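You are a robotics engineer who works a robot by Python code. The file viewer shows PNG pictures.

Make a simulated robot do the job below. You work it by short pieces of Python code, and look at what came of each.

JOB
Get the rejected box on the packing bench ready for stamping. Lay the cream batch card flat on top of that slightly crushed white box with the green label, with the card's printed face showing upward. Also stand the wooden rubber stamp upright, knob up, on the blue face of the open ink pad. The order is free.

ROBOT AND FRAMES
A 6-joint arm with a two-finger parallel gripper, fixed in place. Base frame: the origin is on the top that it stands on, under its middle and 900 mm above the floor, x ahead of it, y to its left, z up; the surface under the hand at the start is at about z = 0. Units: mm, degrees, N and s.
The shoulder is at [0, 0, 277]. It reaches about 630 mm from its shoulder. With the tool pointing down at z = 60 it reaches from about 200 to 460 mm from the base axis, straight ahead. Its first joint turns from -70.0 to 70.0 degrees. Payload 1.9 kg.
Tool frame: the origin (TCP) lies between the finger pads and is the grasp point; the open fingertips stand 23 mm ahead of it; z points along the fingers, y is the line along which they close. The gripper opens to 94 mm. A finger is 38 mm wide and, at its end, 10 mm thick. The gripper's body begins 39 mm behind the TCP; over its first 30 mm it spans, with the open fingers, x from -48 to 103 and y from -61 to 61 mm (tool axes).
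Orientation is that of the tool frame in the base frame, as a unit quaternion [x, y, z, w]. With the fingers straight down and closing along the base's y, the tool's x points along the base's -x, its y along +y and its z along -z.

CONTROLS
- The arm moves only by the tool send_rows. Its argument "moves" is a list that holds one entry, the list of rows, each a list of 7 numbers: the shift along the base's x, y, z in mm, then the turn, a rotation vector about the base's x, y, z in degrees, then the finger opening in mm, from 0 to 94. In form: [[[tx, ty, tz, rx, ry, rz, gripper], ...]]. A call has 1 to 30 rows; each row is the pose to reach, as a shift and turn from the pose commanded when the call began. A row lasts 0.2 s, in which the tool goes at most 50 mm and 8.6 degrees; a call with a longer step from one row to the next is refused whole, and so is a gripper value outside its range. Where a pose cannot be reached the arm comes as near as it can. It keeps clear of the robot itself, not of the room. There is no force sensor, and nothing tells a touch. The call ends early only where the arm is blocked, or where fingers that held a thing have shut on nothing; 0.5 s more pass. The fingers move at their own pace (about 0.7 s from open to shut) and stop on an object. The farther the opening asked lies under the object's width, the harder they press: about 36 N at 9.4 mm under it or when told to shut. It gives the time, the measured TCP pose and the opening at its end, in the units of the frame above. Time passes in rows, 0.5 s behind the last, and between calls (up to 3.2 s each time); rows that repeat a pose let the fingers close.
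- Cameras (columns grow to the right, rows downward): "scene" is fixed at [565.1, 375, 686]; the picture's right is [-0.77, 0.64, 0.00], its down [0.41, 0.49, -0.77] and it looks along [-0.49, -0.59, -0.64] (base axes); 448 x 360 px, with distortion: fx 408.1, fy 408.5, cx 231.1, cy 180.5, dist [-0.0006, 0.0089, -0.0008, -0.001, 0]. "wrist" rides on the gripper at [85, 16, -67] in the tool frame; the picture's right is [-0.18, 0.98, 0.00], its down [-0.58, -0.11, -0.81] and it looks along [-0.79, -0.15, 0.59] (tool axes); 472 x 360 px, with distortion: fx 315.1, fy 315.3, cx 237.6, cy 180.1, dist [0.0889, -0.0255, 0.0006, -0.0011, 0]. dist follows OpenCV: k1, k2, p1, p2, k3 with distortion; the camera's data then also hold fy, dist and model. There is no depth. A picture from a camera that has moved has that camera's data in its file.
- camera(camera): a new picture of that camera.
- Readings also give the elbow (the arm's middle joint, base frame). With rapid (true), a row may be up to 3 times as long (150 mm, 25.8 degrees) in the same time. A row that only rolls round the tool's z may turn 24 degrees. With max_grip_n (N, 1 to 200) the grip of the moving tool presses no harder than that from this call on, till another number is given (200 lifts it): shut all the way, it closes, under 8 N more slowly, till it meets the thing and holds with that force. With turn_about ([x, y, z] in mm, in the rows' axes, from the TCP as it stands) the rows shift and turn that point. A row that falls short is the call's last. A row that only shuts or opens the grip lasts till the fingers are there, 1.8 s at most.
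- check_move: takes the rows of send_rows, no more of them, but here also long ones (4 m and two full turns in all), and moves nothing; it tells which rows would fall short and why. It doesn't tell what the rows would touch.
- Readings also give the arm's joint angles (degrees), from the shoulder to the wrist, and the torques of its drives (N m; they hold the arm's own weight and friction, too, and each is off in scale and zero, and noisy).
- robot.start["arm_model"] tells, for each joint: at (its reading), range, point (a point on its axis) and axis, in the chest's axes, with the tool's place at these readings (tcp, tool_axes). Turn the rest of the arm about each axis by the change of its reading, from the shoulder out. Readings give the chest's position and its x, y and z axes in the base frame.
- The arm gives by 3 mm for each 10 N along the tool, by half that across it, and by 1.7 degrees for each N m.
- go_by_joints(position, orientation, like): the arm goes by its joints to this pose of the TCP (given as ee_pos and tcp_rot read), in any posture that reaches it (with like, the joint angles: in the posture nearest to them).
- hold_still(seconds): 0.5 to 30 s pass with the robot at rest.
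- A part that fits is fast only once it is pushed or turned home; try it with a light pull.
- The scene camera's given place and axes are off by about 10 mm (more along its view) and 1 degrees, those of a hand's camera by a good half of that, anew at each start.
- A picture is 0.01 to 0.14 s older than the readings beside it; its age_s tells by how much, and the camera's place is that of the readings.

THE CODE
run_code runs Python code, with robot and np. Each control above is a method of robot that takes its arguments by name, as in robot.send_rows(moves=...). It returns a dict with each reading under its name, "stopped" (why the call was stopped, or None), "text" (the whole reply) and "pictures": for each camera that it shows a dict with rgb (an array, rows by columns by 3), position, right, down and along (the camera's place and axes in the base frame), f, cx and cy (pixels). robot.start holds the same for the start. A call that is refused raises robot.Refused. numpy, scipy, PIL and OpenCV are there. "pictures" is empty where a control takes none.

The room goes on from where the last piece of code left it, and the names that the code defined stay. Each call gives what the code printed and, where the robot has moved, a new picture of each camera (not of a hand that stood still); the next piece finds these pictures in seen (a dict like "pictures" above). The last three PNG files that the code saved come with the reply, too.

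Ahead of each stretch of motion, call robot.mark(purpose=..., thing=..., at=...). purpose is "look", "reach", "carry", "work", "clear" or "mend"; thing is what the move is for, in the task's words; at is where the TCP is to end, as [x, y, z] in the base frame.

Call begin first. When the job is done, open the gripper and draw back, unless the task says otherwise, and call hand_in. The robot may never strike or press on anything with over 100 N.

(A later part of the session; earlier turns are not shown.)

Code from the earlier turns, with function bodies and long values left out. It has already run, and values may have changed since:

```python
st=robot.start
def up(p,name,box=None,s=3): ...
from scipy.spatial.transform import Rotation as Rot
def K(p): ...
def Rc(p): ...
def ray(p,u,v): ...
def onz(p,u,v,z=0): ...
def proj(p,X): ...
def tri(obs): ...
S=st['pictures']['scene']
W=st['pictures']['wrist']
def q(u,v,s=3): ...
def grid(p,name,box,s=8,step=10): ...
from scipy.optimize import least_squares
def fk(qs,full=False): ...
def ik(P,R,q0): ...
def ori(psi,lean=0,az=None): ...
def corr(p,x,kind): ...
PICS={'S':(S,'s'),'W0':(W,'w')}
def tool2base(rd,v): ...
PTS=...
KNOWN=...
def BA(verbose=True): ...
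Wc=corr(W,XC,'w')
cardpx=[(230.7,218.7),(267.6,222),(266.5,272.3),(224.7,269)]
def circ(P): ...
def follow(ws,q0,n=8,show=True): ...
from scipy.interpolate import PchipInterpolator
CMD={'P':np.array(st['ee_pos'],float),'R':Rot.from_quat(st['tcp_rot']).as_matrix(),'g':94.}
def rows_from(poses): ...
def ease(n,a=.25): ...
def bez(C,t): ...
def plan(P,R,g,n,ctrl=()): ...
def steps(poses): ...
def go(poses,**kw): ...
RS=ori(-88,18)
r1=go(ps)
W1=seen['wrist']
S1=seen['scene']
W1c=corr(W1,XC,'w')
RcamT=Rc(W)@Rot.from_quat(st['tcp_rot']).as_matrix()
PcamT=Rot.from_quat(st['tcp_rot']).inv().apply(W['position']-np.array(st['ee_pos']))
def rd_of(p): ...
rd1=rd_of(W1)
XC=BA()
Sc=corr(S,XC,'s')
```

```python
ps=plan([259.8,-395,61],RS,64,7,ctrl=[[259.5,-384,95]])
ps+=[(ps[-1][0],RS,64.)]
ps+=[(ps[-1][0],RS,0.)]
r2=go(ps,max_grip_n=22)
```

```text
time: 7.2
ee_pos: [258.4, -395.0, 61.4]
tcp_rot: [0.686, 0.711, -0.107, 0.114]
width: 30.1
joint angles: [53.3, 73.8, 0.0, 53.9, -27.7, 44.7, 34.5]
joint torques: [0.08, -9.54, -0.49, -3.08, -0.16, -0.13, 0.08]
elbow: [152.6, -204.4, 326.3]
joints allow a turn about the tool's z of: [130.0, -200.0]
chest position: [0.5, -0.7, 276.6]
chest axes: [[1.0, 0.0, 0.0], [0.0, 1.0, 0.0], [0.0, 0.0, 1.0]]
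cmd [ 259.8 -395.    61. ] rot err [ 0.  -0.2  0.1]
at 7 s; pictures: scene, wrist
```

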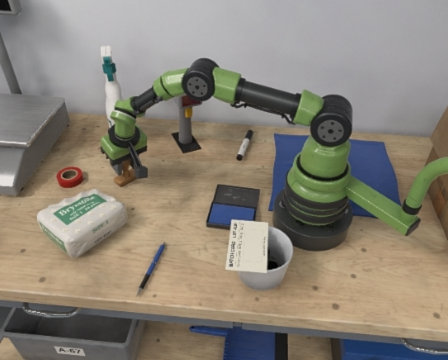

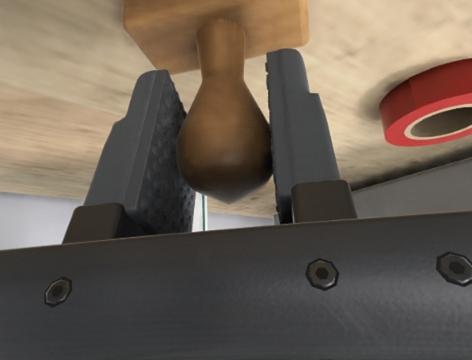

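```python
W2=seen['wrist'];S2=seen['scene']
RP=ori(-143,18)
ps=plan([137.5,-122.5,95],RP,0,15,ctrl=[[259,-393,135],[160,-160,135]])
print(steps(ps));c=robot.check_move(moves=[rows_from(ps)]);print(c['text'])
qq=r2['joint angles']
for P,R,g in ps:
    qq,e=ik(P,R,qq);print(P,qq,e)
```

```text
(np.float64(36.76116260679485), np.float64(4.884846846703627))
would fall short: row 14, 15 (row 14: joint 6 at its end (1 is at the shoulder); short by 8.0 mm and 2.0 degrees; another posture of the arm reaches the last pose)
[ 259.7 -394.8   63.8] [ 53.   73.4   0.   54.3 -28.5  45.   35.8] 0.0
[ 259.  -393.1   71.3] [ 52.8  71.9   0.   55.4 -29.3  46.   38.1] 0.0
[ 256.3 -386.8   82.5] [ 52.2  68.8   0.   59.2 -30.8  46.3  42.8] 0.0
[ 249.8 -371.6   95.5] [ 51.2  63.7   0.   67.4 -33.   44.7  51.3] 0.0
[ 239.9 -348.5  106.5] [ 49.8  57.8   0.   78.  -35.9  41.7  62.1] 0.0
[ 227.7 -320.1  114.4] [ 48.   52.1   0.   89.2 -39.3  38.4  74.4] 0.0
[ 213.8 -288.2  119.3] [ 45.8  46.9   0.  100.3 -43.4  35.1  87.9] 0.0
[ 199.1 -254.6  121.6] [ 43.1  42.5   0.  110.7 -48.1  32.1 102.5] 0.0
[ 184.2 -221.   121.2] [ 39.9  39.2   0.  120.1 -53.1  29.4 117.8] 0.0
[ 170.  -189.4  118.3] [ 36.3  37.3   0.  128.2 -58.3  26.9 133.8] 0.0
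[ 157.1 -161.4  113.1] [ 32.7  36.8   0.  134.8 -63.8  24.4 150.1] 0.0
[ 147.  -140.5  106.3] [ 29.6  37.6   0.  139.2 -69.3  22.2 165.2] 0.0
[ 141.2 -129.   100.4] [ 28.   38.8   0.  140.8 -70.3  21.  172. ] 2.0
[ 138.3 -123.9   96.4] [ 27.5  39.6   0.  140.8 -67.7  20.8 172. ] 5.0
[ 137.5 -122.5   95. ] [ 27.4  39.9   0.  140.7 -66.8  20.7 172. ] 6.0
at 7 s; pictures: scene, wrist
```

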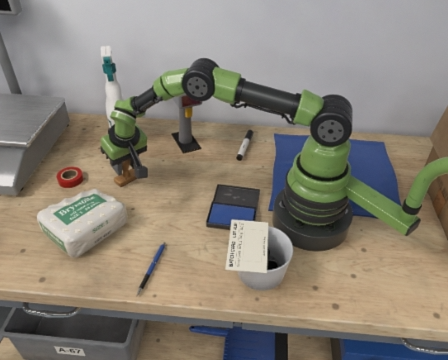

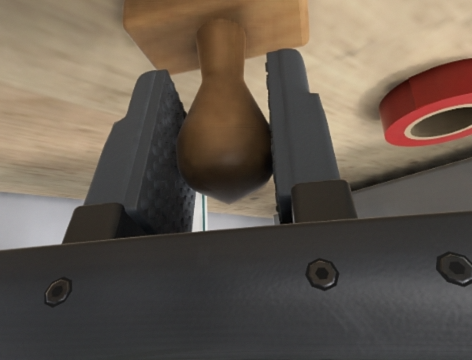

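```python
def allik(P,R):
    out=[]
    for a in (-120,0,120):
        for b in (-40,40):
            for c in (-110,0,110):
                qq,e=ik(np.array(P,float),R,[20,50,0,110,a,b,c])
                if e<.3 and not any(np.abs(qq-o).max()<3 for o in out): out.append(qq)
    return out
for psi in (-110,-120,-130,-143,-155,-165,25,37,50):
    print(psi,allik([137.5,-122.5,74],ori(psi,18)),allik([146,-132,74],ori(psi,18)))
for P,R in [([215,17,98],ori(-135,21)),([215,17,98],ori(45,21,-135)),([395,-296,88],ori(5,21)),([395,-296,88],ori(185,21,5))]: print(allik(P,R))
```

```text
-110 [] [array([  26.9,   46.7,    0. ,  146.1, -135.7,   26.9, -152.8]), array([ 26.9,  46.7,   0. , 146.1,  58. , -26.9,  40.8])]
-120 [array([  25.4,   46.8,    0. ,  146.9, -129.4,   25. , -146.4]), array([ 25.3,  46.8,   0. , 146.9,  63.2, -25. ,  46.3])] [array([  26.8,   46.5,    0. ,  143.6, -121.8,   23.2, -155.2]), array([ 26.8,  46.5,   0. , 143.6,  69.9, -23.2,  36.6])]
-130 [array([  25.8,   46.6,    0. ,  144.4, -115.1,   21.4, -149.9]), array([ 25.8,  46.6,   0. , 144.4,  75.8, -21.4,  40.9])] [array([  27.2,   46.4,    0. ,  141.1, -105.9,   20.6, -160.5]), array([ 27.2,  46.4,   0. , 141.1,  84.6, -20.6,  29.8])]
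-143 [array([  27. ,   46.4,    0. ,  141.4,  -93.6,   18.6, -158.7]), array([ 27. ,  46.4,   0. , 141.4,  95.9, -18.6,  30.6])] [array([  28.3,   46.4,    0. ,  138. ,  -83.8,   19.2, -170.5]), array([ 28.2,  46.5,   0. , 138. , 106. , -19.2,  19.1])]
-155 [array([  28.6,   46.4,    0. ,  138.8,  -73.3,   17.9, -168.6]), array([ 28.5,  46.4,   0. , 138.8, 115.8, -17.9,  20.3])] [array([ 29.7,  46.6,   0. , 135.3, 125.1, -19.6,  10.4])]
-165 [array([ 30.1,  46.5,   0. , 136.8, 131.2, -18.3,  13.3])] [array([ 31.1,  46.8,   0. , 133.3, 138.8, -20.7,   5.5])]
25 [] [array([ 57.2,  46.7,   0. , 146.4, -43.1, -27.3, -27.3]), array([ 57.2,  46.7,   0. , 146.3, 123. ,  27.2, 139. ])]
37 [array([ 57.9,  46.8,   0. , 146.9, -50.9, -24.9, -33.7]), array([ 57.9,  46.8,   0. , 146.8, 116.5,  24.9, 133.9])] [array([ 57.3,  46.5,   0. , 143.4, -59.8, -22.9, -24.5]), array([ 57.3,  46.5,   0. , 143.3, 108.6,  22.9, 144. ])]
50 [array([ 57.3,  46.5,   0. , 143.7, -70. , -20.6, -28.4]), array([ 57.2,  46.5,   0. , 143.7,  99.5,  20.5, 141.4])] [array([ 56.7,  46.4,   0. , 140.2, -81. , -20. , -16.6]), array([ 56.7,  46.4,   0. , 140.1,  88.9,  20. , 153.4])]
[array([-13.1,  43.7,   0. , 123.6, -30.3,  37.6, 157.9])]
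[array([-13.2,  43.7,   0. , 123.6, -30.3,  37.6, -22.1])]
[array([  41.9,   77.4,    0. ,   38. , -144.3,  -60.3,  138.8]), array([ 41.9,  77.4,   0. ,  38. ,   3.4,  60.2, -73.6])]
[array([  41.9,   77.5,    0. ,   37.9, -144.3,  -60.3,  -41.2]), array([ 41.9,  77.5,   0. ,  38. ,   3.3,  60.3, 106.4])]
at 7 s; pictures: none, as the robot has not moved
```

```python
qs=np.array(r2['joint angles'])
upT=RS.T@np.array([0,0,1.])
qa,_=ik(np.array([252,-378,112.]),ori(-91,18),qs)
qb,_=ik(np.array([137.5,-122.5,100]),RP,[27,40,0,141,105,-20,20])
print(qa,qb)
for t in np.linspace(0,1,11):
    P,R=fk(qa*(1-t)+qb*t);u=R@upT;print(P,round(np.degrees(np.arccos(min(1,u[2])))),P-61*u)
# own rows through the straight wrist
def ikpos(P,w,q0):
    def f(x):
        return fk([x[0],x[1],0,x[2],*w])[0]-P
    x=least_squares(f,[q0[0],q0[1],q0[3]]).x;return np.array([x[0],x[1],0,x[2],*w])
qc,_=ik(CMD['P'],CMD['R'],qs)
ps=[];qq=qc
for t in ease(17):
    P=bez([CMD['P'],[259,-393,135],[160,-160,140],[137.5,-122.5,100]],t)
    q5=np.interp(t,[0,.1,.65,.9,1],[qc[4],qc[4],75,100,qb[4]])
    q6=np.interp(t,[0,.15,.7,1],[qc[5],qc[5],0,qb[5]])
    sm=np.interp(t,[0,.1,1],[qc[4]+qc[6],qc[4]+qc[6],qb[4]+qb[6]])
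    qq=ikpos(P,[q5,q6,sm-q5],qq);P,R=fk(qq);U,_,Vt=np.linalg.svd(R);R=U@Vt;ps.append((P,R,0.));u=R@upT
    print(P,qq,round(np.degrees(np.arccos(min(1,u[2])))))
print(steps(ps));print(robot.check_move(moves=[rows_from(ps)])['text'])
```

```text
[ 52.2  61.7   0.   66.7 -29.7  45.1  39.9] [ 27.   38.9   0.  142.5 117.1 -20.2   9.3]
[ 252. -378.  112.] 0 [ 252. -378.   51.]
[ 275.8 -338.   102.2] 9 [ 283.2 -331.4   42. ]
[ 293.5 -301.5   97.2] 17 [ 307.5 -290.3   38.9]
[ 304.3 -269.7   95. ] 23 [ 323.8 -256.1   38.8]
[ 307.3 -242.8   93.5] 26 [ 330.6 -228.9   39. ]
[ 301.4 -220.2   91.8] 28 [ 327.  -207.7   37.8]
[ 286.2 -200.5   89.6] 27 [ 311.7 -190.7   35. ]
[ 261.4 -182.2   87.5] 23 [ 284.3 -175.6   31.3]
[ 227.5 -163.8   87.2] 17 [ 245.1 -160.3   28.9]
[ 185.5 -144.2   90.7] 9 [ 195.3 -143.    30.5]
[ 137.5 -122.5  100. ] 0 [ 137.5 -122.5   39. ]
[ 259.7 -394.9   63.2] [ 53.1  73.3   0.   54.6 -28.2  44.5  35.2] 0
[ 259.3 -393.8   69.1] [ 53.   72.    0.   55.9 -28.2  44.5  35.2] 0
[ 257.6 -389.8   78.3] [ 52.9  69.6   0.   58.7 -28.2  44.5  35.2] 0
[ 253.4 -380.1   89.6] [ 54.6  65.9   0.   63.  -18.9  44.5  32.5] 7
[ 246.1 -362.8  101. ] [57.  59.8  0.  73.8 -4.3 38.2 28.2] 15
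[ 236.5 -340.6  110.2] [58.6 54.   0.  85.5 10.4 31.9 23.9] 22
[ 225.3 -314.6  117.1] [59.3 48.4  0.  97.5 25.1 25.6 19.6] 26
[ 213.  -286.2  121.8] [ 58.7  43.4   0.  109.   39.8  19.2  15.3] 28
[ 200.  -256.5  124.3] [ 56.9  38.9   0.  119.3  54.5  12.9  11. ] 28
[ 186.8 -226.9  124.8] [ 53.5  35.4   0.  128.   69.2   6.5   6.7] 25
[ 174.1 -198.4  123.3] [ 48.8  33.1   0.  134.6  79.8   0.2   6.5] 21
[ 162.2 -172.4  119.8] [ 43.6  32.3   0.  139.5  87.6  -5.1   9.1] 17
[ 151.8 -150.2  114.6] [ 37.7  33.1   0.  142.7  95.4 -10.3  11.6] 11
[ 144.5 -135.5  108.9] [ 32.5  35.    0.  143.8 103.  -14.6  12.5] 7
[ 140.3 -127.4  104.2] [ 29.2  37.    0.  143.4 110.8 -17.7  10.7] 3
[ 138.1 -123.6  101.1] [ 27.5  38.4   0.  142.8 115.5 -19.5   9.7] 1
[ 137.5 -122.5  100. ] [ 27.   38.9   0.  142.5 117.1 -20.2   9.3] 0
(np.float64(32.49268919018786), np.float64(9.719190607999336))
every row is in reach
at 7 s; pictures: scene, wrist
```

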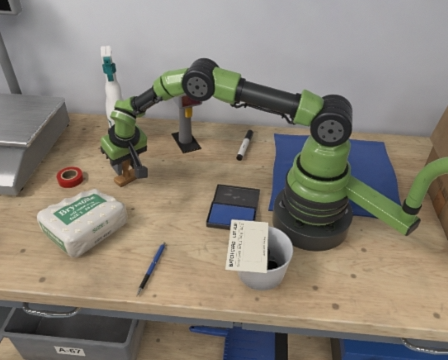

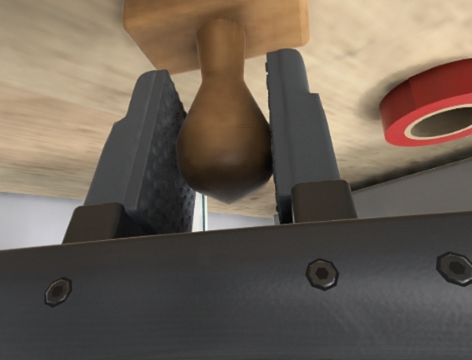

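```python
def orth(R):
    U,_,Vt=np.linalg.svd(R);return U@Vt
ps=[];qq=qc
f5=PchipInterpolator([0,.12,.68,.85,1],[qc[4],qc[4],85,100,qb[4]])
f6=PchipInterpolator([0,.08,.4,.62,.74,1],[qc[5],qc[5],22,10,0,qb[5]])
fs=PchipInterpolator([0,.06,1],[qc[4]+qc[6],qc[4]+qc[6]+2,qb[4]+qb[6]])
for t in ease(19):
    P=bez([CMD['P'],[259,-393,135],[160,-160,140],[137.5,-122.5,100]],t)
    qq=ikpos(P,[f5(t),f6(t),fs(t)-f5(t)],qq);P,R=fk(qq);R=orth(R);ps.append((P,R,0.));u=R@upT
    print(P,qq,round(np.degrees(np.arccos(min(1,u[2])))),P+R@[95,16,-65])
ps[-1]=(np.array([137.5,-122.5,100]),RP,0.)
print(steps(ps));print(robot.check_move(moves=[rows_from(ps+[(np.array([137.5,-122.5,74]),RP,0.)])])['text'])
```

```text
[ 259.8 -394.9   62.8] [ 53.1  73.4   0.   54.5 -28.2  44.5  35.4] 0 [ 272.3 -284.    95.2]
[ 259.5 -394.2   67.6] [ 53.   72.4   0.   55.5 -28.2  44.5  36.1] 0 [ 273.  -283.4  100. ]
[ 258.3 -391.5   75.1] [ 53.   70.5   0.   57.6 -28.2  44.5  37.5] 1 [ 274.2 -281.2  107.9]
[ 255.6 -385.1   84.7] [ 52.8  67.5   0.   61.7 -28.2  43.8  40.2] 1 [ 274.8 -275.5  118.4]
[ 250.3 -372.6   95.3] [ 53.1  62.7   0.   69.3 -24.6  40.2  40.5] 3 [ 269.9 -264.2  132.3]
[ 242.8 -355.2  104.7] [ 54.6  57.3   0.   78.9 -14.2  34.2  35.1] 9 [ 259.6 -248.8  148.4]
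[ 233.7 -334.1  112.2] [56.4 52.   0.  89.3  1.1 27.7 25.6] 15 [ 248.3 -230.5  162.8]
[ 223.4 -310.3  118. ] [57.7 47.2  0.  99.7 19.4 22.2 13.9] 20 [ 239.4 -210.1  174.7]
[ 212.3 -284.7  122. ] [ 58.3  43.    0.  109.6  38.8  18.3   1.9] 24 [ 233.8 -189.1  184.6]
[ 200.7 -258.1  124.2] [ 57.8  39.3   0.  118.7  57.4  14.8  -8.4] 26 [ 230.5 -168.   191.2]
[ 188.9 -231.5  124.9] [ 55.9  36.1   0.  126.7  73.3  10.9 -15.1] 26 [ 229.  -147.   193.8]
[ 177.4 -205.7  123.9] [ 52.1  33.7   0.  133.1  84.6   5.5 -16.4] 23 [ 228.4 -125.8  191.1]
[ 166.4 -181.6  121.3] [ 47.1  32.4   0.  137.8  91.4  -0.6 -12.2] 18 [ 228.2 -105.8  184.1]
[ 156.5 -160.1  117.3] [ 41.6  32.4   0.  141.2  97.   -6.2  -5.9] 14 [228.7 -89.1 174.2]
[ 148.3 -143.1  112.2] [ 36.1  33.7   0.  143.  103.4 -11.3  -0.4] 9 [230.  -76.8 161.6]
[ 142.9 -132.3  107.3] [ 31.8  35.6   0.  143.4 109.1 -15.2   3.8] 5 [231.7 -70.6 149.7]
[ 139.7 -126.3  103.4] [ 29.   37.3   0.  143.1 113.4 -18.    6.9] 2 [233.5 -68.6 140.4]
[ 138.  -123.4  100.9] [ 27.5  38.5   0.  142.7 116.1 -19.6   8.7] 1 [234.8 -68.6 134.5]
[ 137.5 -122.5  100. ] [ 27.   38.9   0.  142.5 117.1 -20.2   9.3] 0 [235.3 -68.8 132.5]
(np.float64(29.109638012513045), np.float64(6.705103083593954))
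every row is in reach
at 7 s; pictures: scene, wrist
```

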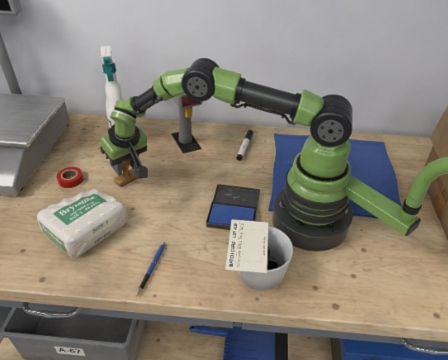

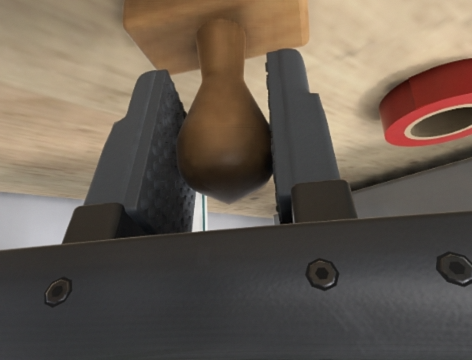

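```python
robot.mark(purpose='carry',thing='wooden rubber stamp',at=[137,-123,74])
r3=go(ps)
```

```text
time: 11.4
ee_pos: [137.7, -123.4, 99.9]
tcp_rot: [0.936, 0.315, -0.149, 0.049]
width: 30.1
joint angles: [27.0, 39.0, 0.0, 142.3, 117.5, -20.3, 8.8]
joint torques: [-0.25, -4.65, -0.23, -0.57, 0.04, -0.28, 0.08]
elbow: [160.5, -80.3, 460.4]
joints allow a turn about the tool's z of: [160.0, -180.0]
chest position: [0.5, -0.7, 276.6]
chest axes: [[1.0, 0.0, 0.0], [0.0, 1.0, 0.0], [0.0, 0.0, 1.0]]
cmd [ 137.5 -122.5  100. ] rot err [0.1 0.1 0.2]
at 11 s; pictures: scene, wrist
```

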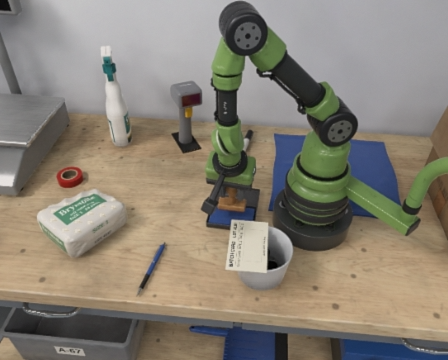

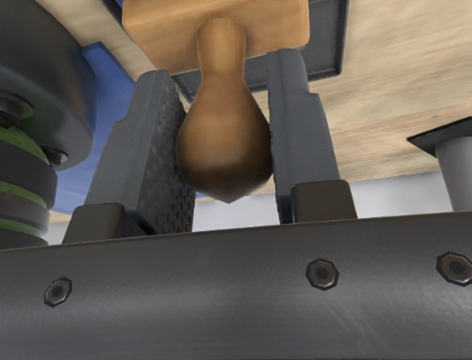

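```python
W3=seen['wrist'];S3=seen['scene'];PICS['W3']=(W3,'w');rd3=rd_of(W3);rd2=rd_of(W2);print(rd2['ee_pos'],rd3['ee_pos'])
def carry(X,a,b): return tool2base(b,Rot.from_quat(a['tcp_rot']).inv().apply(np.array(X)-a['ee_pos']))
foot=np.array([[231,-411.4,0],[289.5,-405,0],[286.3,-378,0],[228,-384,0]])
F=carry(foot,rd2,rd3);print(F,proj(Sc,F))
F2=F.copy();F2[:,2]=13;print(proj(Sc,F2))
b=onz(Sc,206,226.3,0);print(b,[proj(Sc,b+[0,0,h]) for h in (10,12,14)])
print('lid corner',tri([(Sc,217,183.7),(corr(W3,XC,'w'),342,75)]))
print(S['rgb'][218:231,215])
grid(S3,'a.png',(190,140,280,240),10,5)
```

```text
[ 258.1 -395.9   62.5] [ 136.8 -123.2   99. ]
[[ 108.2 -109.8   36.6]
 [ 147.  -154.1   36.4]
 [ 167.3 -136.    36.3]
 [ 128.9  -91.7   36.5]] [[244.7 204.4]
 [219.5 201.4]
 [217.5 209.6]
 [243.1 212.8]]
[[244.3 211.7]
 [219.5 208.7]
 [217.5 216.9]
 [242.7 220.2]]
[ 198.5 -138.9    0. ] [array([[205.9, 223.3]]), array([[205.9, 222.7]]), array([[205.9, 222. ]])]
lid corner (array([  91.1, -234.3,    6.2]), [array([-0.1, -0. ]), array([-0.3,  0. ])])
[[ 56  79 132]
 [ 56  79 133]
 [ 57  79 133]
 [ 59  80 130]
 [ 55  72 113]
 [ 58  66  91]
 [ 64  65  73]
 [ 57  54  52]
 [ 54  48  41]
 [ 67  58  45]
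 [121 108  88]
 [160 144 118]
 [162 144 115]]
at 11 s; pictures: a.png
```

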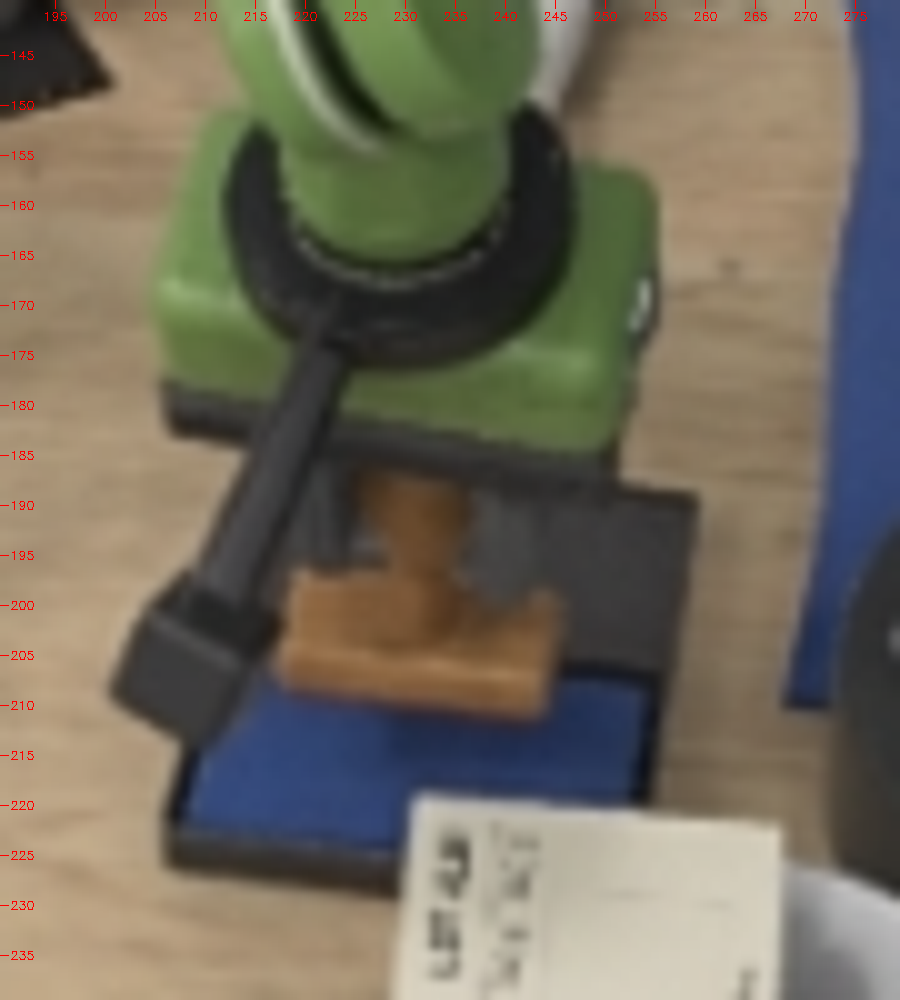

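```python
r4=go(plan([137.5,-122.5,73.5],RP,0,5))
```

```text
time: 12.9
ee_pos: [136.6, -120.8, 77.0]
tcp_rot: [0.936, 0.313, -0.15, 0.05]
width: 30.1
joint angles: [26.8, 46.0, 0.0, 141.7, 96.2, -18.7, 30.4]
joint torques: [0.46, -3.39, -0.34, -0.8, -0.07, 0.38, 0.04]
elbow: [181.5, -90.7, 440.7]
joints allow a turn about the tool's z of: [140.0, -200.0]
chest position: [0.5, -0.7, 276.6]
chest axes: [[1.0, 0.0, 0.0], [0.0, 1.0, 0.0], [0.0, 0.0, 1.0]]
cmd [ 137.5 -122.5   73.5] rot err [-0.1  0.2 -0. ]
at 13 s; pictures: scene, wrist
```

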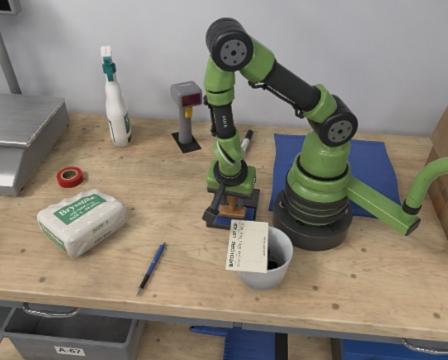

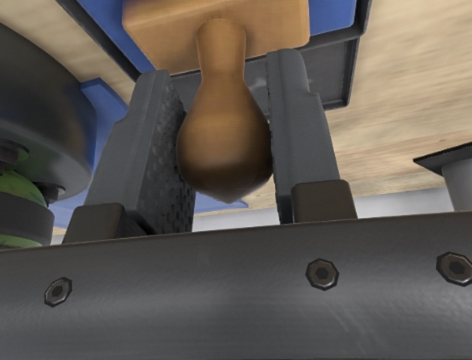

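```python
W4=seen['wrist'];S4=seen['scene']
c=np.array([onz(Sc,*a,78) for a in cardpx]);print(c,c.mean(0))
d=(c[3]-c[0]+c[2]-c[1]);e=(c[1]-c[0]+c[2]-c[3]);print(np.degrees(np.arctan2(d[1],d[0])),np.degrees(np.arctan2(e[1],e[0])))
CC=c.mean(0);U=np.array([.7071,.7071,0])
RC=ori(-135,21);Ppre=CC+48*U;Ppre[2]=132
qa,_=ik(CMD['P'],CMD['R'],r4['joint angles']);qb,e=ik(Ppre,RC,[-15,35,0,118,-29,50,148]);print(qa,qb,e)
def handpts(g):
    return np.array([[x,s*(g/2+y),z] for x in (-19,0,19) for s in (-1,1) for y in (0,12) for z in (23,10,0,-20)]+[[x,y,-39] for x in (-48,0,25) for y in (-61,0,61)]+[[x,y,-62] for x in (80,103) for y in (3,30)])
f5=PchipInterpolator([0,.15,.42,.85,1],[qa[4],90,68,-22,qb[4]])
f6=PchipInterpolator([0,.05,.28,.5,1],[qa[5],qa[5]+1,0,17,qb[5]])
fs=PchipInterpolator([0,.35,1],[qa[4]+qa[6],100,qb[4]+qb[6]])
ps=[];qq=qa
for t in ease(17):
    P=bez([CMD['P'],[140,-122,160],[190,-50,175],Ppre],t)
    qq=ikpos(P,[f5(t),f6(t),fs(t)-f5(t)],qq);P,R=fk(qq);R=orth(R);g=float(np.interp(t,[0,.4,1],[66,66,94]));ps.append((P,R,g))
    H=P+handpts(g)@R.T
    print(P,qq,R[:,2]*100,'psi',round(np.degrees(np.arctan2(-R[1,0],-R[0,0]))),'minz',round(H[:,2].min()),'knob',round(np.linalg.norm(H-[137,-122,76],axis=1).min()-17),'r',round(np.linalg.norm(H[:,:2],axis=1).min()))
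ps[-1]=(Ppre,RC,94.)
print(steps(ps));print(robot.check_move(moves=[rows_from(ps+[(CC+10*U+[0,0,20],RC,94.)])])['text'])
```

```text
[[188.8 -64.6  78. ]
 [135.7  -9.7  78. ]
 [224.8  80.5  78. ]
 [279.3  26.7  78. ]] [207.1   8.2  78. ]
45.29081391352691 134.69347691708572
[ 27.   46.6   0.  141.3  95.5 -18.6  31. ] [-16.7  39.9   0.  113.8 -27.8  53.4 148.9] 0.0
[ 137.6 -122.5   76.1] [ 27.   45.8   0.  141.8  95.3 -18.5  30.1] [-24.  -18.7 -95.2] psi -142 minz 48 knob 15 r 120
[ 138.  -122.1   83.1] [ 27.3  43.5   0.  143.   94.5 -18.   27.7] [-22.  -18.8 -95.7] psi -140 minz 56 knob 15 r 122
[ 139.1 -120.9   93.9] [ 28.2  39.7   0.  144.9  92.9 -16.2  24.2] [-17.9 -17.9 -96.7] psi -137 minz 67 knob 16 r 124
[ 141.6 -117.7  107.5] [ 30.5  34.6   0.  147.1  90.  -11.6  20.5] [-10.6 -13.9 -98.5] psi -135 minz 81 knob 16 r 124
[ 146.  -111.7  121.6] [ 33.8  29.2   0.  149.2  85.5  -4.5  18.8] [ -0.8  -7.6 -99.7] psi -136 minz 95 knob 23 r 120
[ 151.8 -103.5  133.2] [ 35.7  25.1   0.  150.5  79.4   2.   21.2] [  7.5  -1.8 -99.7] psi -137 minz 107 knob 30 r 116
[158.8 -93.2 142.3] [ 36.4  22.3   0.  150.9  71.9   8.1  28.1] [ 13.7   4.5 -99. ] psi -140 minz 115 knob 37 r 111
[166.8 -81.  149. ] [ 35.8  21.    0.  150.   61.9  14.1  38.3] [ 16.7  11.7 -97.9] psi -142 minz 122 knob 45 r 108
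[175.9 -67.1 153.2] [ 32.5  21.    0.  146.9  45.   20.1  55.5] [ 13.5  18.5 -97.3] psi -142 minz 124 knob 55 r 111
[185.8 -51.5 155.1] [ 25.1  22.    0.  141.8  24.4  25.9  77.1] [  3.2  20.1 -97.9] psi -139 minz 123 knob 68 r 117
[196.3 -34.5 154.7] [ 14.3  24.1   0.  136.2   3.7  31.7  99.5] [ -9.6  12.1 -98.8] psi -133 minz 124 knob 84 r 128
[207.4 -16.2 152. ] [  2.8  27.1   0.  131.  -13.1  37.4 119. ] [-18.   -2.4 -98.3] psi -128 minz 120 knob 103 r 139
[218.9   3.1 147.1] [ -6.1  31.    0.  125.8 -22.2  43.  132. ] [-21.5 -13.9 -96.7] psi -127 minz 116 knob 121 r 152
[228.5  19.8 141.4] [-11.4  34.7   0.  120.9 -25.7  47.6 139.7] [-23.4 -20.  -95.2] psi -129 minz 111 knob 135 r 165
[235.5  32.1 136.5] [-14.7  37.5   0.  117.1 -27.3  50.8 145. ] [-24.3 -23.6 -94.1] psi -132 minz 107 knob 145 r 177
[239.7  39.6 133.2] [-16.3  39.3   0.  114.7 -27.8  52.7 147.9] [-25.1 -25.  -93.5] psi -134 minz 105 knob 150 r 184
[241.1  42.2 132. ] [-16.7  39.9   0.  113.8 -27.8  53.4 148.9] [-25.3 -25.3 -93.4] psi -135 minz 104 knob 152 r 187
(np.float64(22.979947806327583), np.float64(10.320262203029733))
would fall short: row 5, 6, 7, 8, 9, 10, 11, 12, 13, 14, 15, 16, 17, 18 (row 5: joint 3 at its end (1 is at the shoulder); short by 16.0 mm and 7.0 degrees; another posture of the arm reaches the last pose)
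at 13 s; pictures: scene, wrist
```

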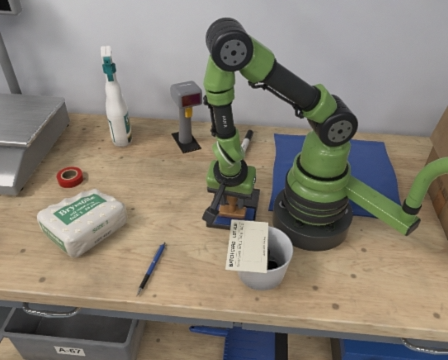

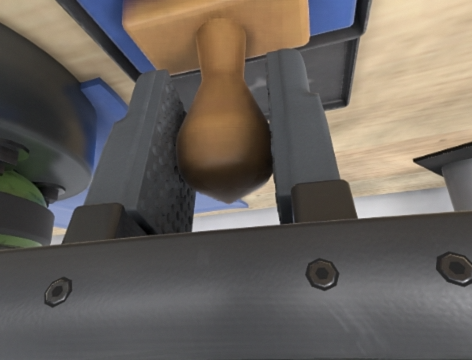

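```python
f5=PchipInterpolator([0,.2,.48,1],[qa[4],88,55,qb[4]])
f6=PchipInterpolator([0,.08,.36,.6,1],[qa[5],qa[5]+1,0,18,qb[5]])
fs=PchipInterpolator([0,.35,1],[qa[4]+qa[6],106,qb[4]+qb[6]])
ps=[];qq=qa
for t in ease(17):
    P=bez([CMD['P'],[175,-105,150],[245,-60,165],Ppre],t)
    qq=ikpos(P,[f5(t),f6(t),fs(t)-f5(t)],qq);P,R=fk(qq);R=orth(R);g=float(np.interp(t,[0,.5,1],[66,94,94]));ps.append((P,R,g))
    H=P+handpts(g)@R.T
    print(P,qq,R[:,2]*100,'psi',round(np.degrees(np.arctan2(-R[1,0],-R[0,0]))),'minz',round(H[:,2].min()),'knob',round(np.linalg.norm(H-[137,-122,76],axis=1).min()-17),'r',round(np.linalg.norm(H[:,:2],axis=1).min()))
ps[-1]=(Ppre,RC,94.)
print(steps(ps));print(robot.check_move(moves=[rows_from(ps+[(CC+10*U+[0,0,20],RC,94.)])])['text'])
```

```text
[ 138.6 -122.    75.8] [ 26.7  45.9   0.  141.6  95.4 -18.6  30.2] [-24.  -19.  -95.2] psi -142 minz 48 knob 15 r 120
[ 141.9 -120.4   82. ] [ 26.   43.9   0.  142.5  95.  -18.3  28.2] [-21.8 -19.8 -95.6] psi -139 minz 54 knob 15 r 123
[ 147.6 -117.5   91.6] [ 24.9  40.7   0.  143.8  93.6 -17.6  25.6] [-17.6 -20.7 -96.2] psi -135 minz 63 knob 15 r 127
[ 156.1 -112.7  103.7] [ 24.4  36.4   0.  145.3  90.7 -15.1  23.5] [-10.8 -19.8 -97.4] psi -131 minz 75 knob 12 r 131
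[ 166.9 -106.   116.3] [ 25.   31.8   0.  146.4  86.2 -10.   23.2] [ -2.  -15.6 -98.7] psi -130 minz 87 knob 14 r 133
[178.  -97.9 126.8] [ 25.9  28.2   0.  146.7  78.5  -4.   28. ] [  6.5  -9.7 -99.3] psi -131 minz 97 knob 25 r 134
[189.1 -88.5 135.2] [ 26.   25.9   0.  146.2  68.3   1.7  37.7] [ 12.7  -3.6 -99.1] psi -133 minz 105 knob 41 r 135
[199.8 -77.7 141.5] [ 25.3  24.7   0.  144.6  57.4   7.3  48.7] [ 15.8   3.  -98.7] psi -134 minz 111 knob 59 r 137
[210.  -65.3 145.8] [ 23.8  24.5   0.  141.9  46.7  13.3  59.7] [ 15.8   9.7 -98.3] psi -136 minz 117 knob 78 r 140
[219.3 -51.3 148.1] [ 21.1  25.3   0.  138.3  35.5  19.5  71.6] [ 12.2  15.5 -98. ] psi -137 minz 120 knob 96 r 146
[227.3 -35.7 148.4] [ 16.8  27.    0.  133.7  23.7  26.   84.6] [  5.   18.7 -98.1] psi -137 minz 117 knob 108 r 152
[233.8 -18.3 146.8] [ 10.8  29.3   0.  128.6  11.3  32.8  99. ] [ -5.   17.1 -98.4] psi -136 minz 113 knob 119 r 160
[238.4   0.9 143.4] [  3.   32.3   0.  123.2  -1.7  39.7 114.7] [-15.7   9.2 -98.3] psi -135 minz 110 knob 129 r 169
[240.6  18.1 139.2] [ -4.9  35.2   0.  118.8 -12.8  45.6 128.9] [-22.7  -3.  -97.3] psi -134 minz 105 knob 138 r 177
[241.2  31.2 135.4] [-11.3  37.7   0.  115.9 -21.1  49.9 139.7] [-25.3 -14.7 -95.6] psi -134 minz 104 knob 145 r 183
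[241.2  39.3 132.9] [-15.3  39.3   0.  114.3 -26.1  52.5 146.5] [-25.5 -22.5 -94. ] psi -135 minz 104 knob 150 r 186
[241.1  42.2 132. ] [-16.7  39.9   0.  113.8 -27.8  53.4 148.9] [-25.3 -25.3 -93.4] psi -135 minz 104 knob 152 r 187
(np.float64(19.958142771648042), np.float64(8.104412399485))
every row is in reach
at 13 s; pictures: scene, wrist
```

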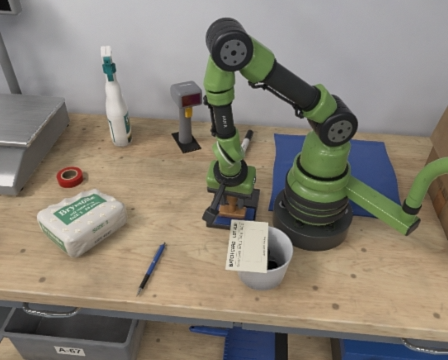

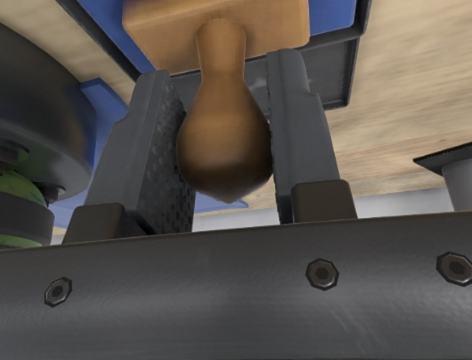

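```python
ps=[];qq=qa
for t in ease(17):
    P=bez([CMD['P'],[180,-105,148],[252,-62,165],Ppre],t)
    qq=ikpos(P,[f5(t),f6(t),fs(t)-f5(t)],qq);P,R=fk(qq);R=orth(R);g=float(np.interp(t,[0,.2,1],[76,94,94]));ps.append((P,R,g))
ps[-1]=(Ppre,RC,94.)
ck=robot.check_move(moves=[rows_from(ps)])['text'];print(steps(ps),ck)
if 'every row' in ck and steps(ps)[1]<8.5:
    robot.mark(purpose='clear',thing='wooden rubber stamp',at=[137,-122,75])
    go([(CMD['P'],CMD['R'],76.)])
    robot.mark(purpose='reach',thing='cream batch card',at=[214,15,98])
    r5=go(ps)
```

```text
(np.float64(19.91200081055239), np.float64(8.129721016653566)) every row is in reach
time: 13.5
ee_pos: [137.1, -121.2, 72.7]
tcp_rot: [0.937, 0.313, -0.15, 0.05]
width: 76.3
joint angles: [26.9, 46.9, 0.0, 141.4, 94.3, -18.7, 32.4]
joint torques: [-0.16, -5.74, -0.35, 0.32, -0.09, -0.09, 0.11]
elbow: [183.4, -91.3, 436.1]
joints allow a turn about the tool's z of: [140.0, -200.0]
chest position: [0.5, -0.7, 276.6]
chest axes: [[1.0, 0.0, 0.0], [0.0, 1.0, 0.0], [0.0, 0.0, 1.0]]
cmd [ 137.5 -122.5   73.5] rot err [-0.1  0.2 -0.1]
time: 17.3
ee_pos: [241.7, 42.6, 131.9]
tcp_rot: [0.909, 0.376, -0.169, 0.069]
width: 94.0
joint angles: [-16.6, 39.9, 0.0, 114.0, -27.8, 53.3, 148.8]
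joint torques: [-0.17, -5.81, -0.27, -1.8, -0.19, 0.34, 0.12]
elbow: [175.1, 52.3, 456.6]
joints allow a turn about the tool's z of: [20.0, -320.0]
chest position: [0.5, -0.7, 276.6]
chest axes: [[1.0, 0.0, 0.0], [0.0, 1.0, 0.0], [0.0, 0.0, 1.0]]
cmd [241.1  42.2 132. ] rot err [ 0.   0.1 -0.1]
at 17 s; pictures: scene, wrist
```

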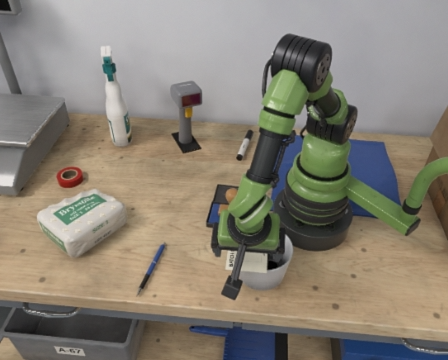

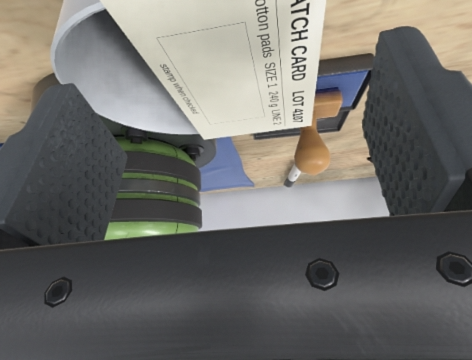

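```python
W5=seen['wrist'];S5=seen['scene'];PICS['W5']=(W5,'w');rd5=rd_of(W5);print(rd5['ee_pos'])
W5c=corr(W5,XC,'w')
print(proj(W5c,c),proj(W5c,[137,-122,76]))
grid(W5,'a.png',(40,0,390,200),4,20)
grid(S,'b.png',(218,212,298,280),14,5)
```

```text
[239.   42.3 131.3]
[[315.3 128. ]
 [205.1 141.3]
 [ 91.3  -7.2]
 [342.4 -62.4]] [[314.5 160.1]]
at 17 s; pictures: a.png, b.png
```

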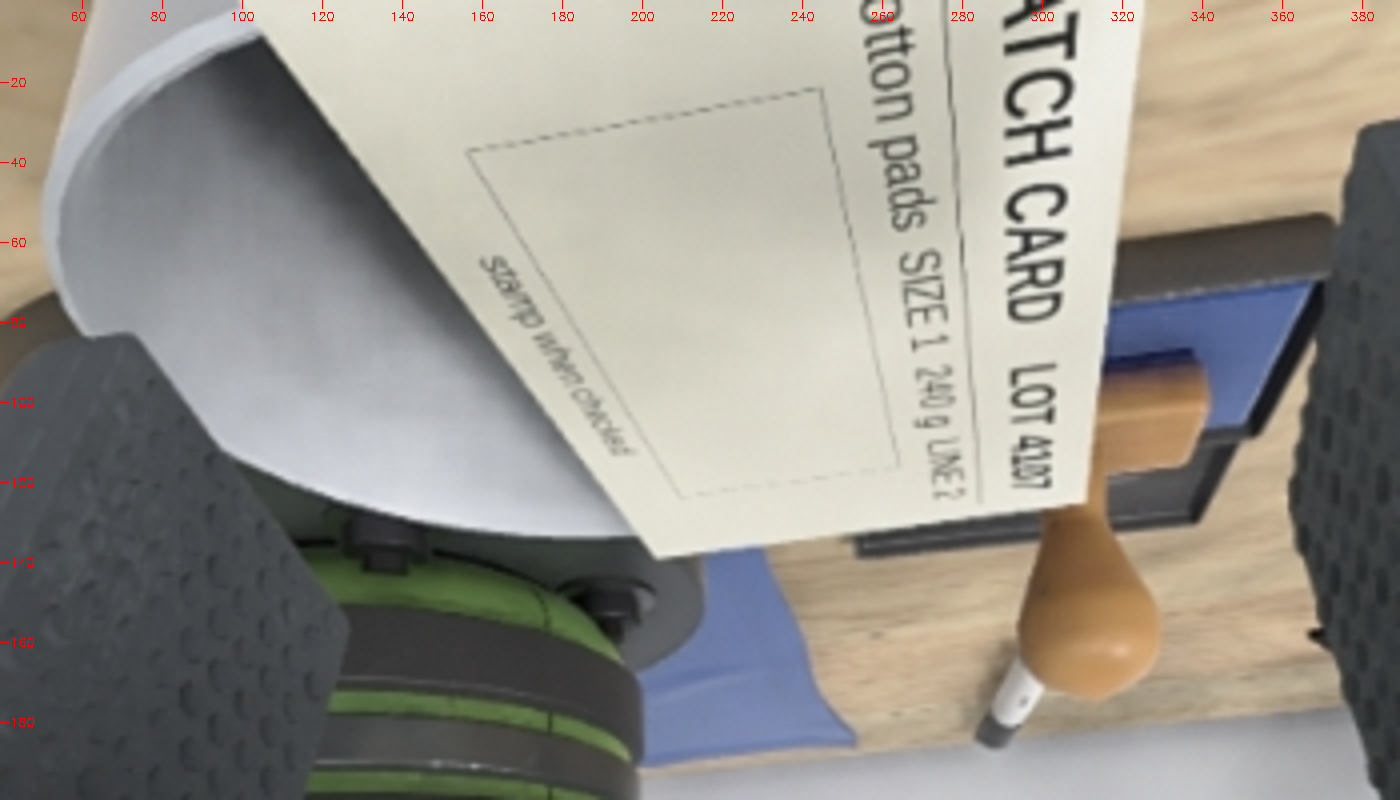

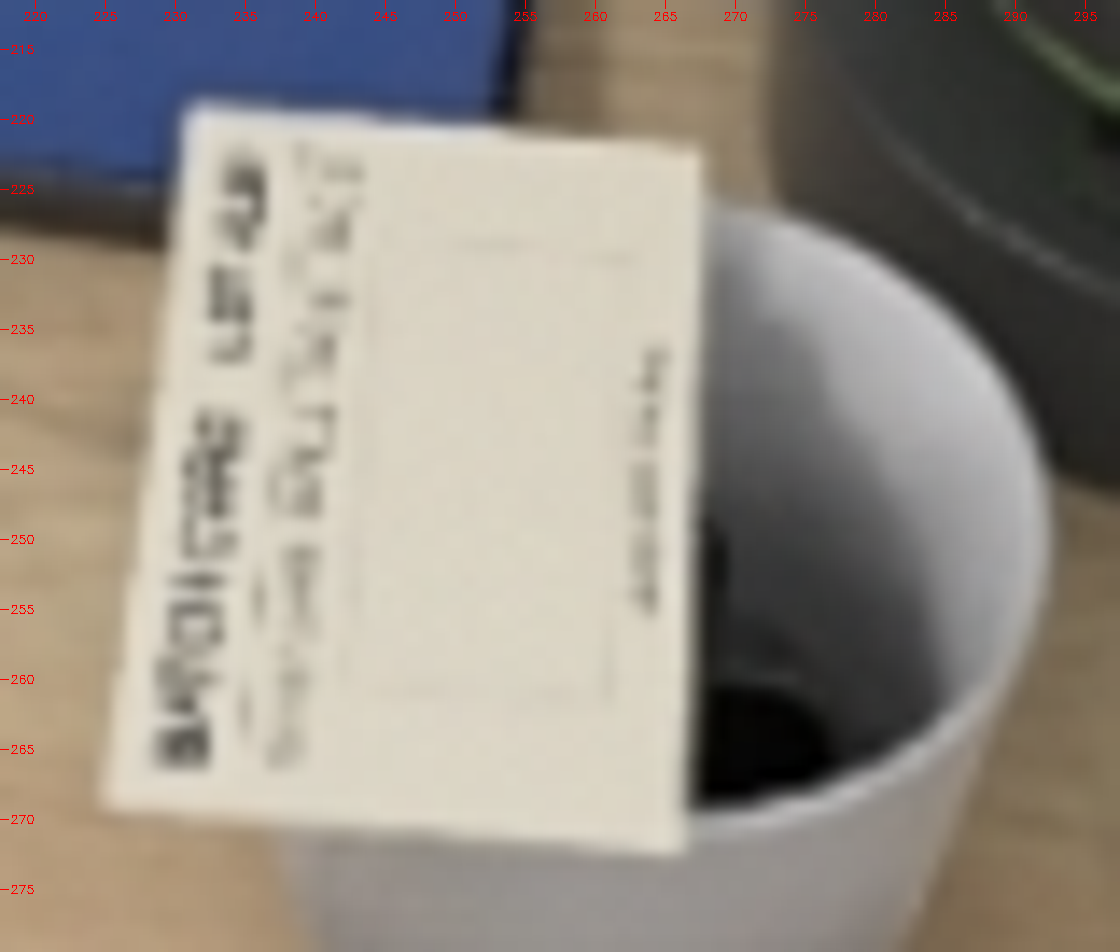

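```python
def shift(p,rd,P):
    o=dict(p);o['position']=p['position']+np.array(P)-rd['ee_pos'];return o
P5=(np.array(r5['ee_pos'])+rd5['ee_pos']+Ppre+[-.7,0,0])/3
W5s=shift(W5,rd5,P5);PICS['W5']=(W5s,'w')
PTS['c0']=([('S',230.7,218.7),('W5',310.7,124.7)],None)
PTS['c1']=([('S',267.6,222),('W5',203.5,139)],None)
PTS['b0']=([('S',207.8,221.8),('W5',368,69.5)],None)
PTS['b1']=([('S',212.5,202.7),('W5',350.5,105.5)],None)
PTS['lid']=([('S',217,183.7),('W5',339,129.5),('W3',342,75)],None)
XC=BA();Sc=corr(S,XC,'s');W5c=corr(W5s,XC,'w');Wc=corr(W,XC,'w')
def rect(x):
    u=np.array([np.cos(np.radians(x[3])),np.sin(np.radians(x[3])),0]);v=np.array([-u[1],u[0],0])
    return np.array([x[:3]+a*x[4]/2*u+b*x[5]/2*v for a,b in [(-1,-1),(-1,1),(1,1),(1,-1)]]),u,v
def f(x):
    C,u,v=rect(x);r=list(((proj(Sc,C)-cardpx)/.5).ravel())+list((proj(W5c,C[:2])-[[310.7,124.7],[203.5,139]]).ravel())
    for px,s in [((99.5,0),1),((144,60),1),((324.7,0),-1),((318,60),-1)]: r.append(((onz(W5c,*px,x[2])-x[:3])@v-s*x[5]/2)/.4)
    return r
s=least_squares(f,[207,8,78,45,127,76]);print(s.x,s.fun);CARD=s.x
grid(W,'a.png',(140,55,285,200),7,10)
```

```text
[0.53, -0.7, 0.83, -2.32, 9.94, -9.52, 0.29, 0.1, 0.42, 3.86, 3.18, 9.87, 87.11, 43.98, 50.36, 171.03, 40.66]
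res [ 0.2 -0.4 -0.1  0.2  0.4  1.1  0.7 -0.3 -1.5 -1.3  0.2  0.7 -0.3  0.4
 -0.1 -0.3  0.3 -1.1 -0.1 -0.9  0.6 -0.2 -0.2 -0.4  0.5  0.5 -0.5  0.6
  0.5 -0.2 -0.  -0.3  0.5  0.2 -0.4  0.9  0.4 -0.2 -0.1 -0.7  0.8]
knob [ 258.8 -395.2   61.2] [ 0.5  0.5 -0.4  0.7 -0.1 -0.1]
pen [ 301.3 -153.3    4.7] [-0.1 -0.4  0.3  0.1 -0.3]
k1 [ 539.2 -228.9   -0.1] [ 0.  -0.   0.   0.1 -0.1]
k2 [ 300.  -294.5    0.2] [-0.1  0.3 -0.2 -0.2  0.2]
l1 [ 463.3 -321.2   65.5] [-0.1 -0.1  0.1 -0.1]
l2 [ 454.5 -272.2   65.1] [-0. -0.  0. -0.]
l3 [ 356.9 -289.    62.2] [ 0.3  0.2 -0.3  0.3]
l4 [ 364.9 -338.5   55.1] [-0.2 -0.2  0.2 -0.2]
sa [ 231.4 -411.    18.2] [-0.8 -0.5 -0.   0.1 -0.3 -0.3]
sb [ 289.6 -404.5   18.2] [ 0.1 -0.5 -0.3 -0.1  0.2 -0.2]
c0 [184.5 -68.   72.7] [ 0.5 -0.   0.3 -0. ]
c1 [132.8 -11.3  74.8] [0.2 0.2 0.2 0.1]
b0 [ 191.6 -140.3    9.3] [-0.  0. -0.  0.]
b1 [ 143.  -184.9    7.6] [ 0.2 -0.1  0.2 -0.1]
lid [  86.6 -240.2    0.8] [-0.3 -0.4 -0.1  0.3 -0.2 -0.3]
[203.9   6.6  74.1  45.3 128.3  76.7] [ 0.7  0.8  0.6 -0.3  0.3  0.1  0.6 -0.1  0.2  0.4  0.3 -0.1 -0.2  0.4
  0.3  0.2]
at 17 s; pictures: a.png
```

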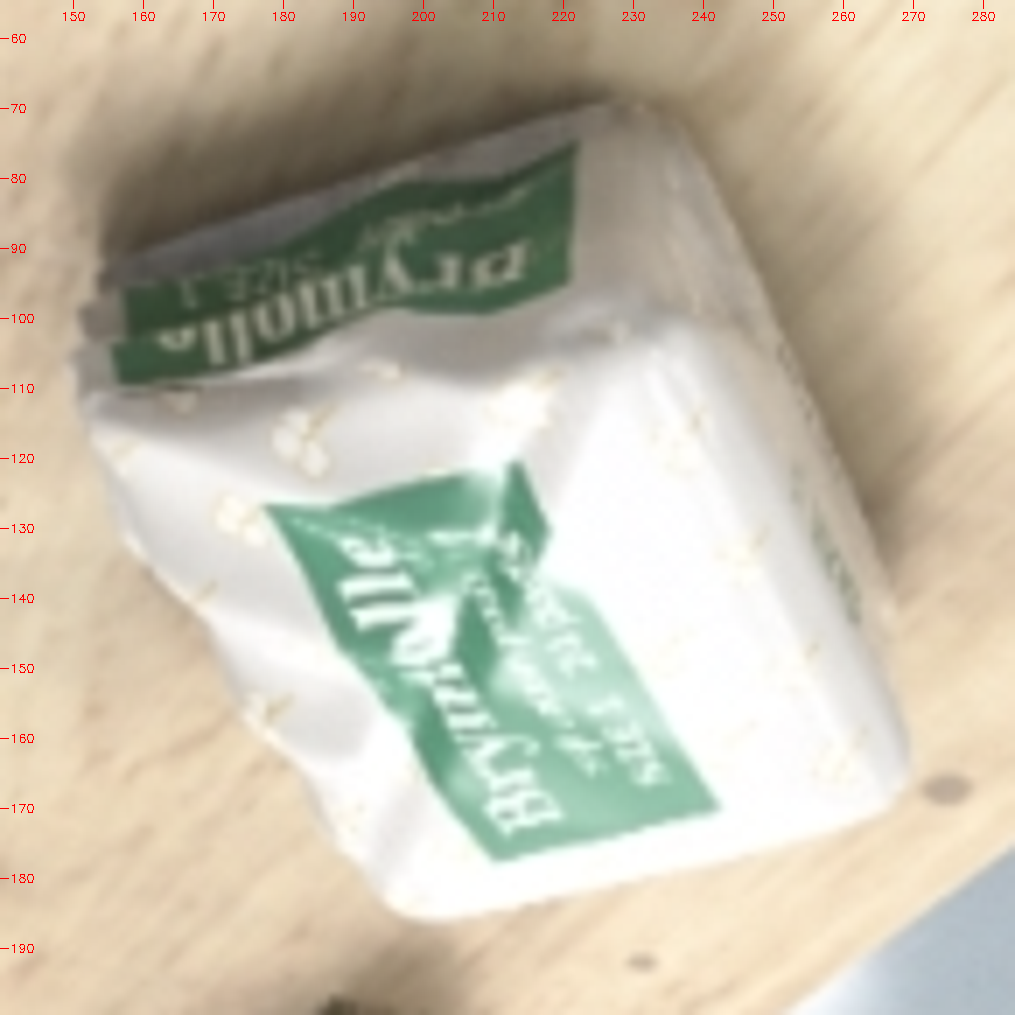

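```python
RC=ori(-134.7,21)
ps=plan([211.7,13.7,95],RC,94,7,ctrl=[[214,16,122]])
ck=robot.check_move(moves=[rows_from(ps)])['text'];print(ck)
if 'every row' in ck: r6=go(ps)
```

```text
every row is in reach
time: 19.0
ee_pos: [210.1, 14.9, 95.6]
tcp_rot: [0.908, 0.379, -0.168, 0.069]
width: 94.0
joint angles: [-12.6, 44.0, 0.0, 124.8, -31.2, 35.9, 158.9]
joint torques: [-0.07, -5.59, -0.38, -0.44, -0.18, 0.2, 0.12]
elbow: [193.0, 42.6, 444.6]
joints allow a turn about the tool's z of: [10.0, -330.0]
chest position: [0.5, -0.7, 276.6]
chest axes: [[1.0, 0.0, 0.0], [0.0, 1.0, 0.0], [0.0, 0.0, 1.0]]
cmd [211.7  13.7  95. ] rot err [ 0.1  0.  -0. ]
at 19 s; pictures: scene, wrist
```

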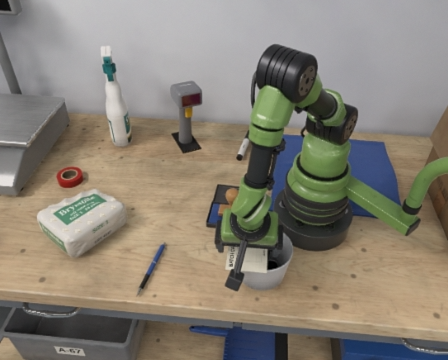

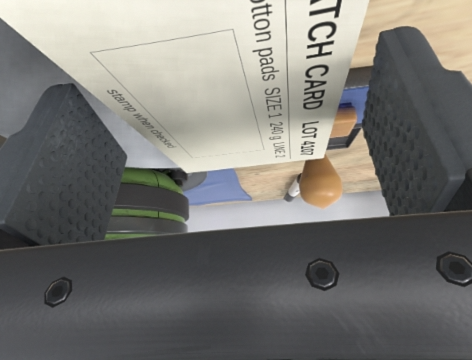

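```python
W6=seen['wrist'];S6=seen['scene'];rd6=rd_of(W6);print(rd6['ee_pos'])
P6=P5+(CMD['P']-Ppre);print(P6)
W6c=corr(shift(W6,rd6,P6),XC,'w')
print(proj(W6c,rect(CARD)[0][:2]))
grid(W6,'a.png',(0,0,400,220),4,20)
```

```text
[210.8  13.3  94.9]
[211.   13.9  94.7]
[[323.  157.2]
 [186.2 172. ]]
at 19 s; pictures: a.png
```

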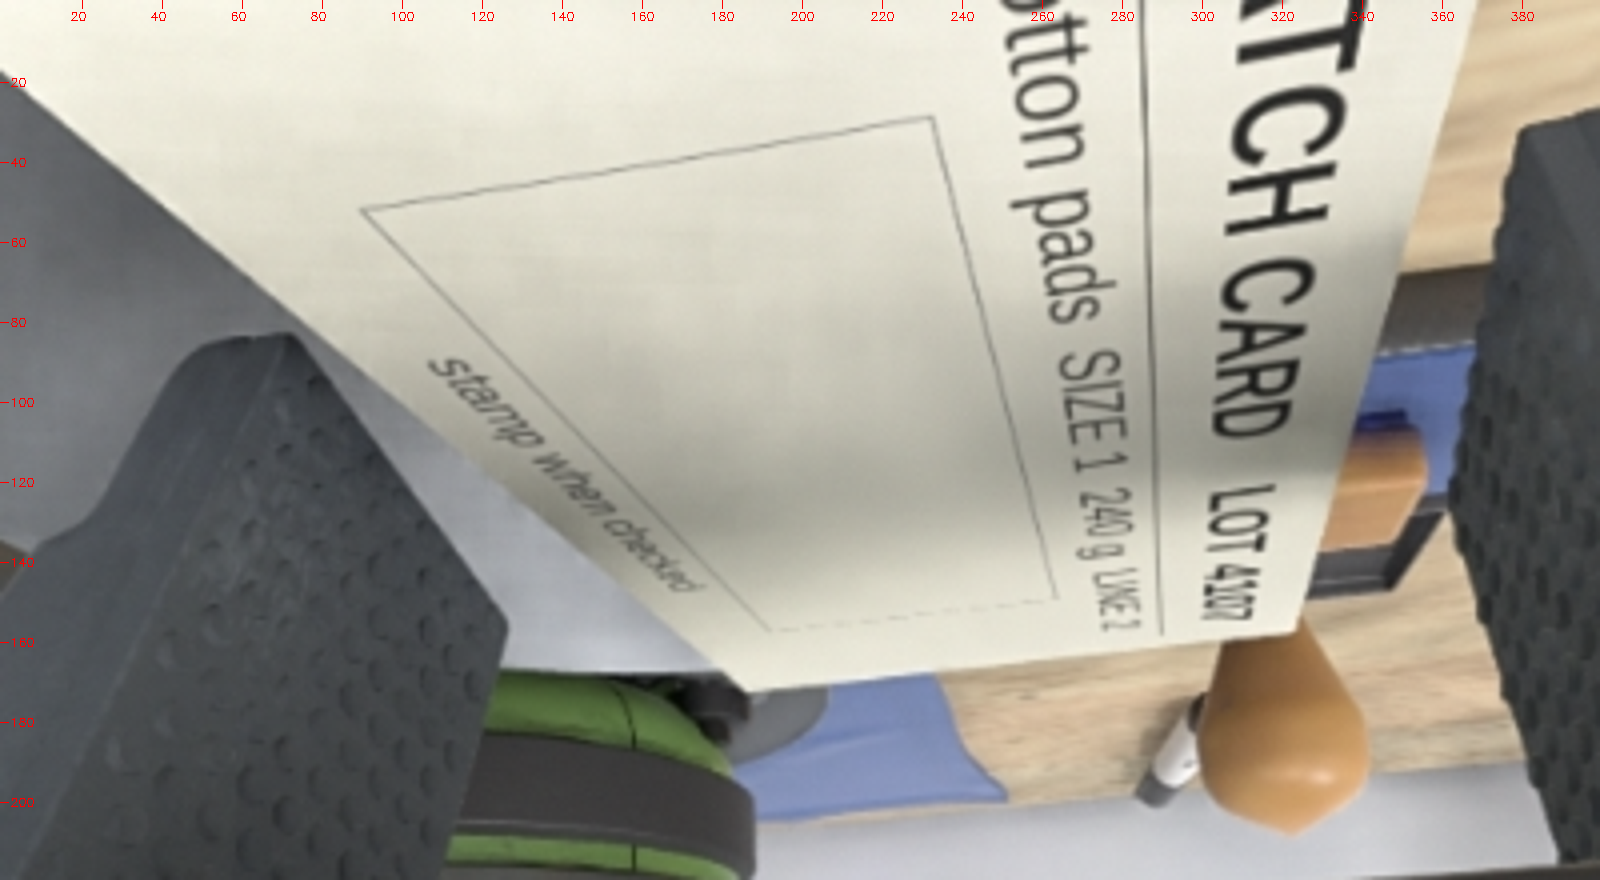

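```python
r7=go([(CMD['P'],CMD['R'],71.)],max_grip_n=3)
```

```text
time: 21.1
ee_pos: [210.0, 14.9, 95.4]
tcp_rot: [0.907, 0.38, -0.167, 0.069]
width: 75.5
joint angles: [-12.6, 44.0, 0.0, 124.9, -31.2, 35.8, 159.0]
joint torques: [0.23, -5.86, -0.24, -0.69, -0.08, 0.3, 0.08]
elbow: [193.0, 42.6, 444.6]
joints allow a turn about the tool's z of: [10.0, -330.0]
chest position: [0.5, -0.7, 276.6]
chest axes: [[1.0, 0.0, 0.0], [0.0, 1.0, 0.0], [0.0, 0.0, 1.0]]
cmd [211.7  13.7  95. ] rot err [ 0.2 -0.1  0.1]
at 21 s; pictures: scene, wrist
```

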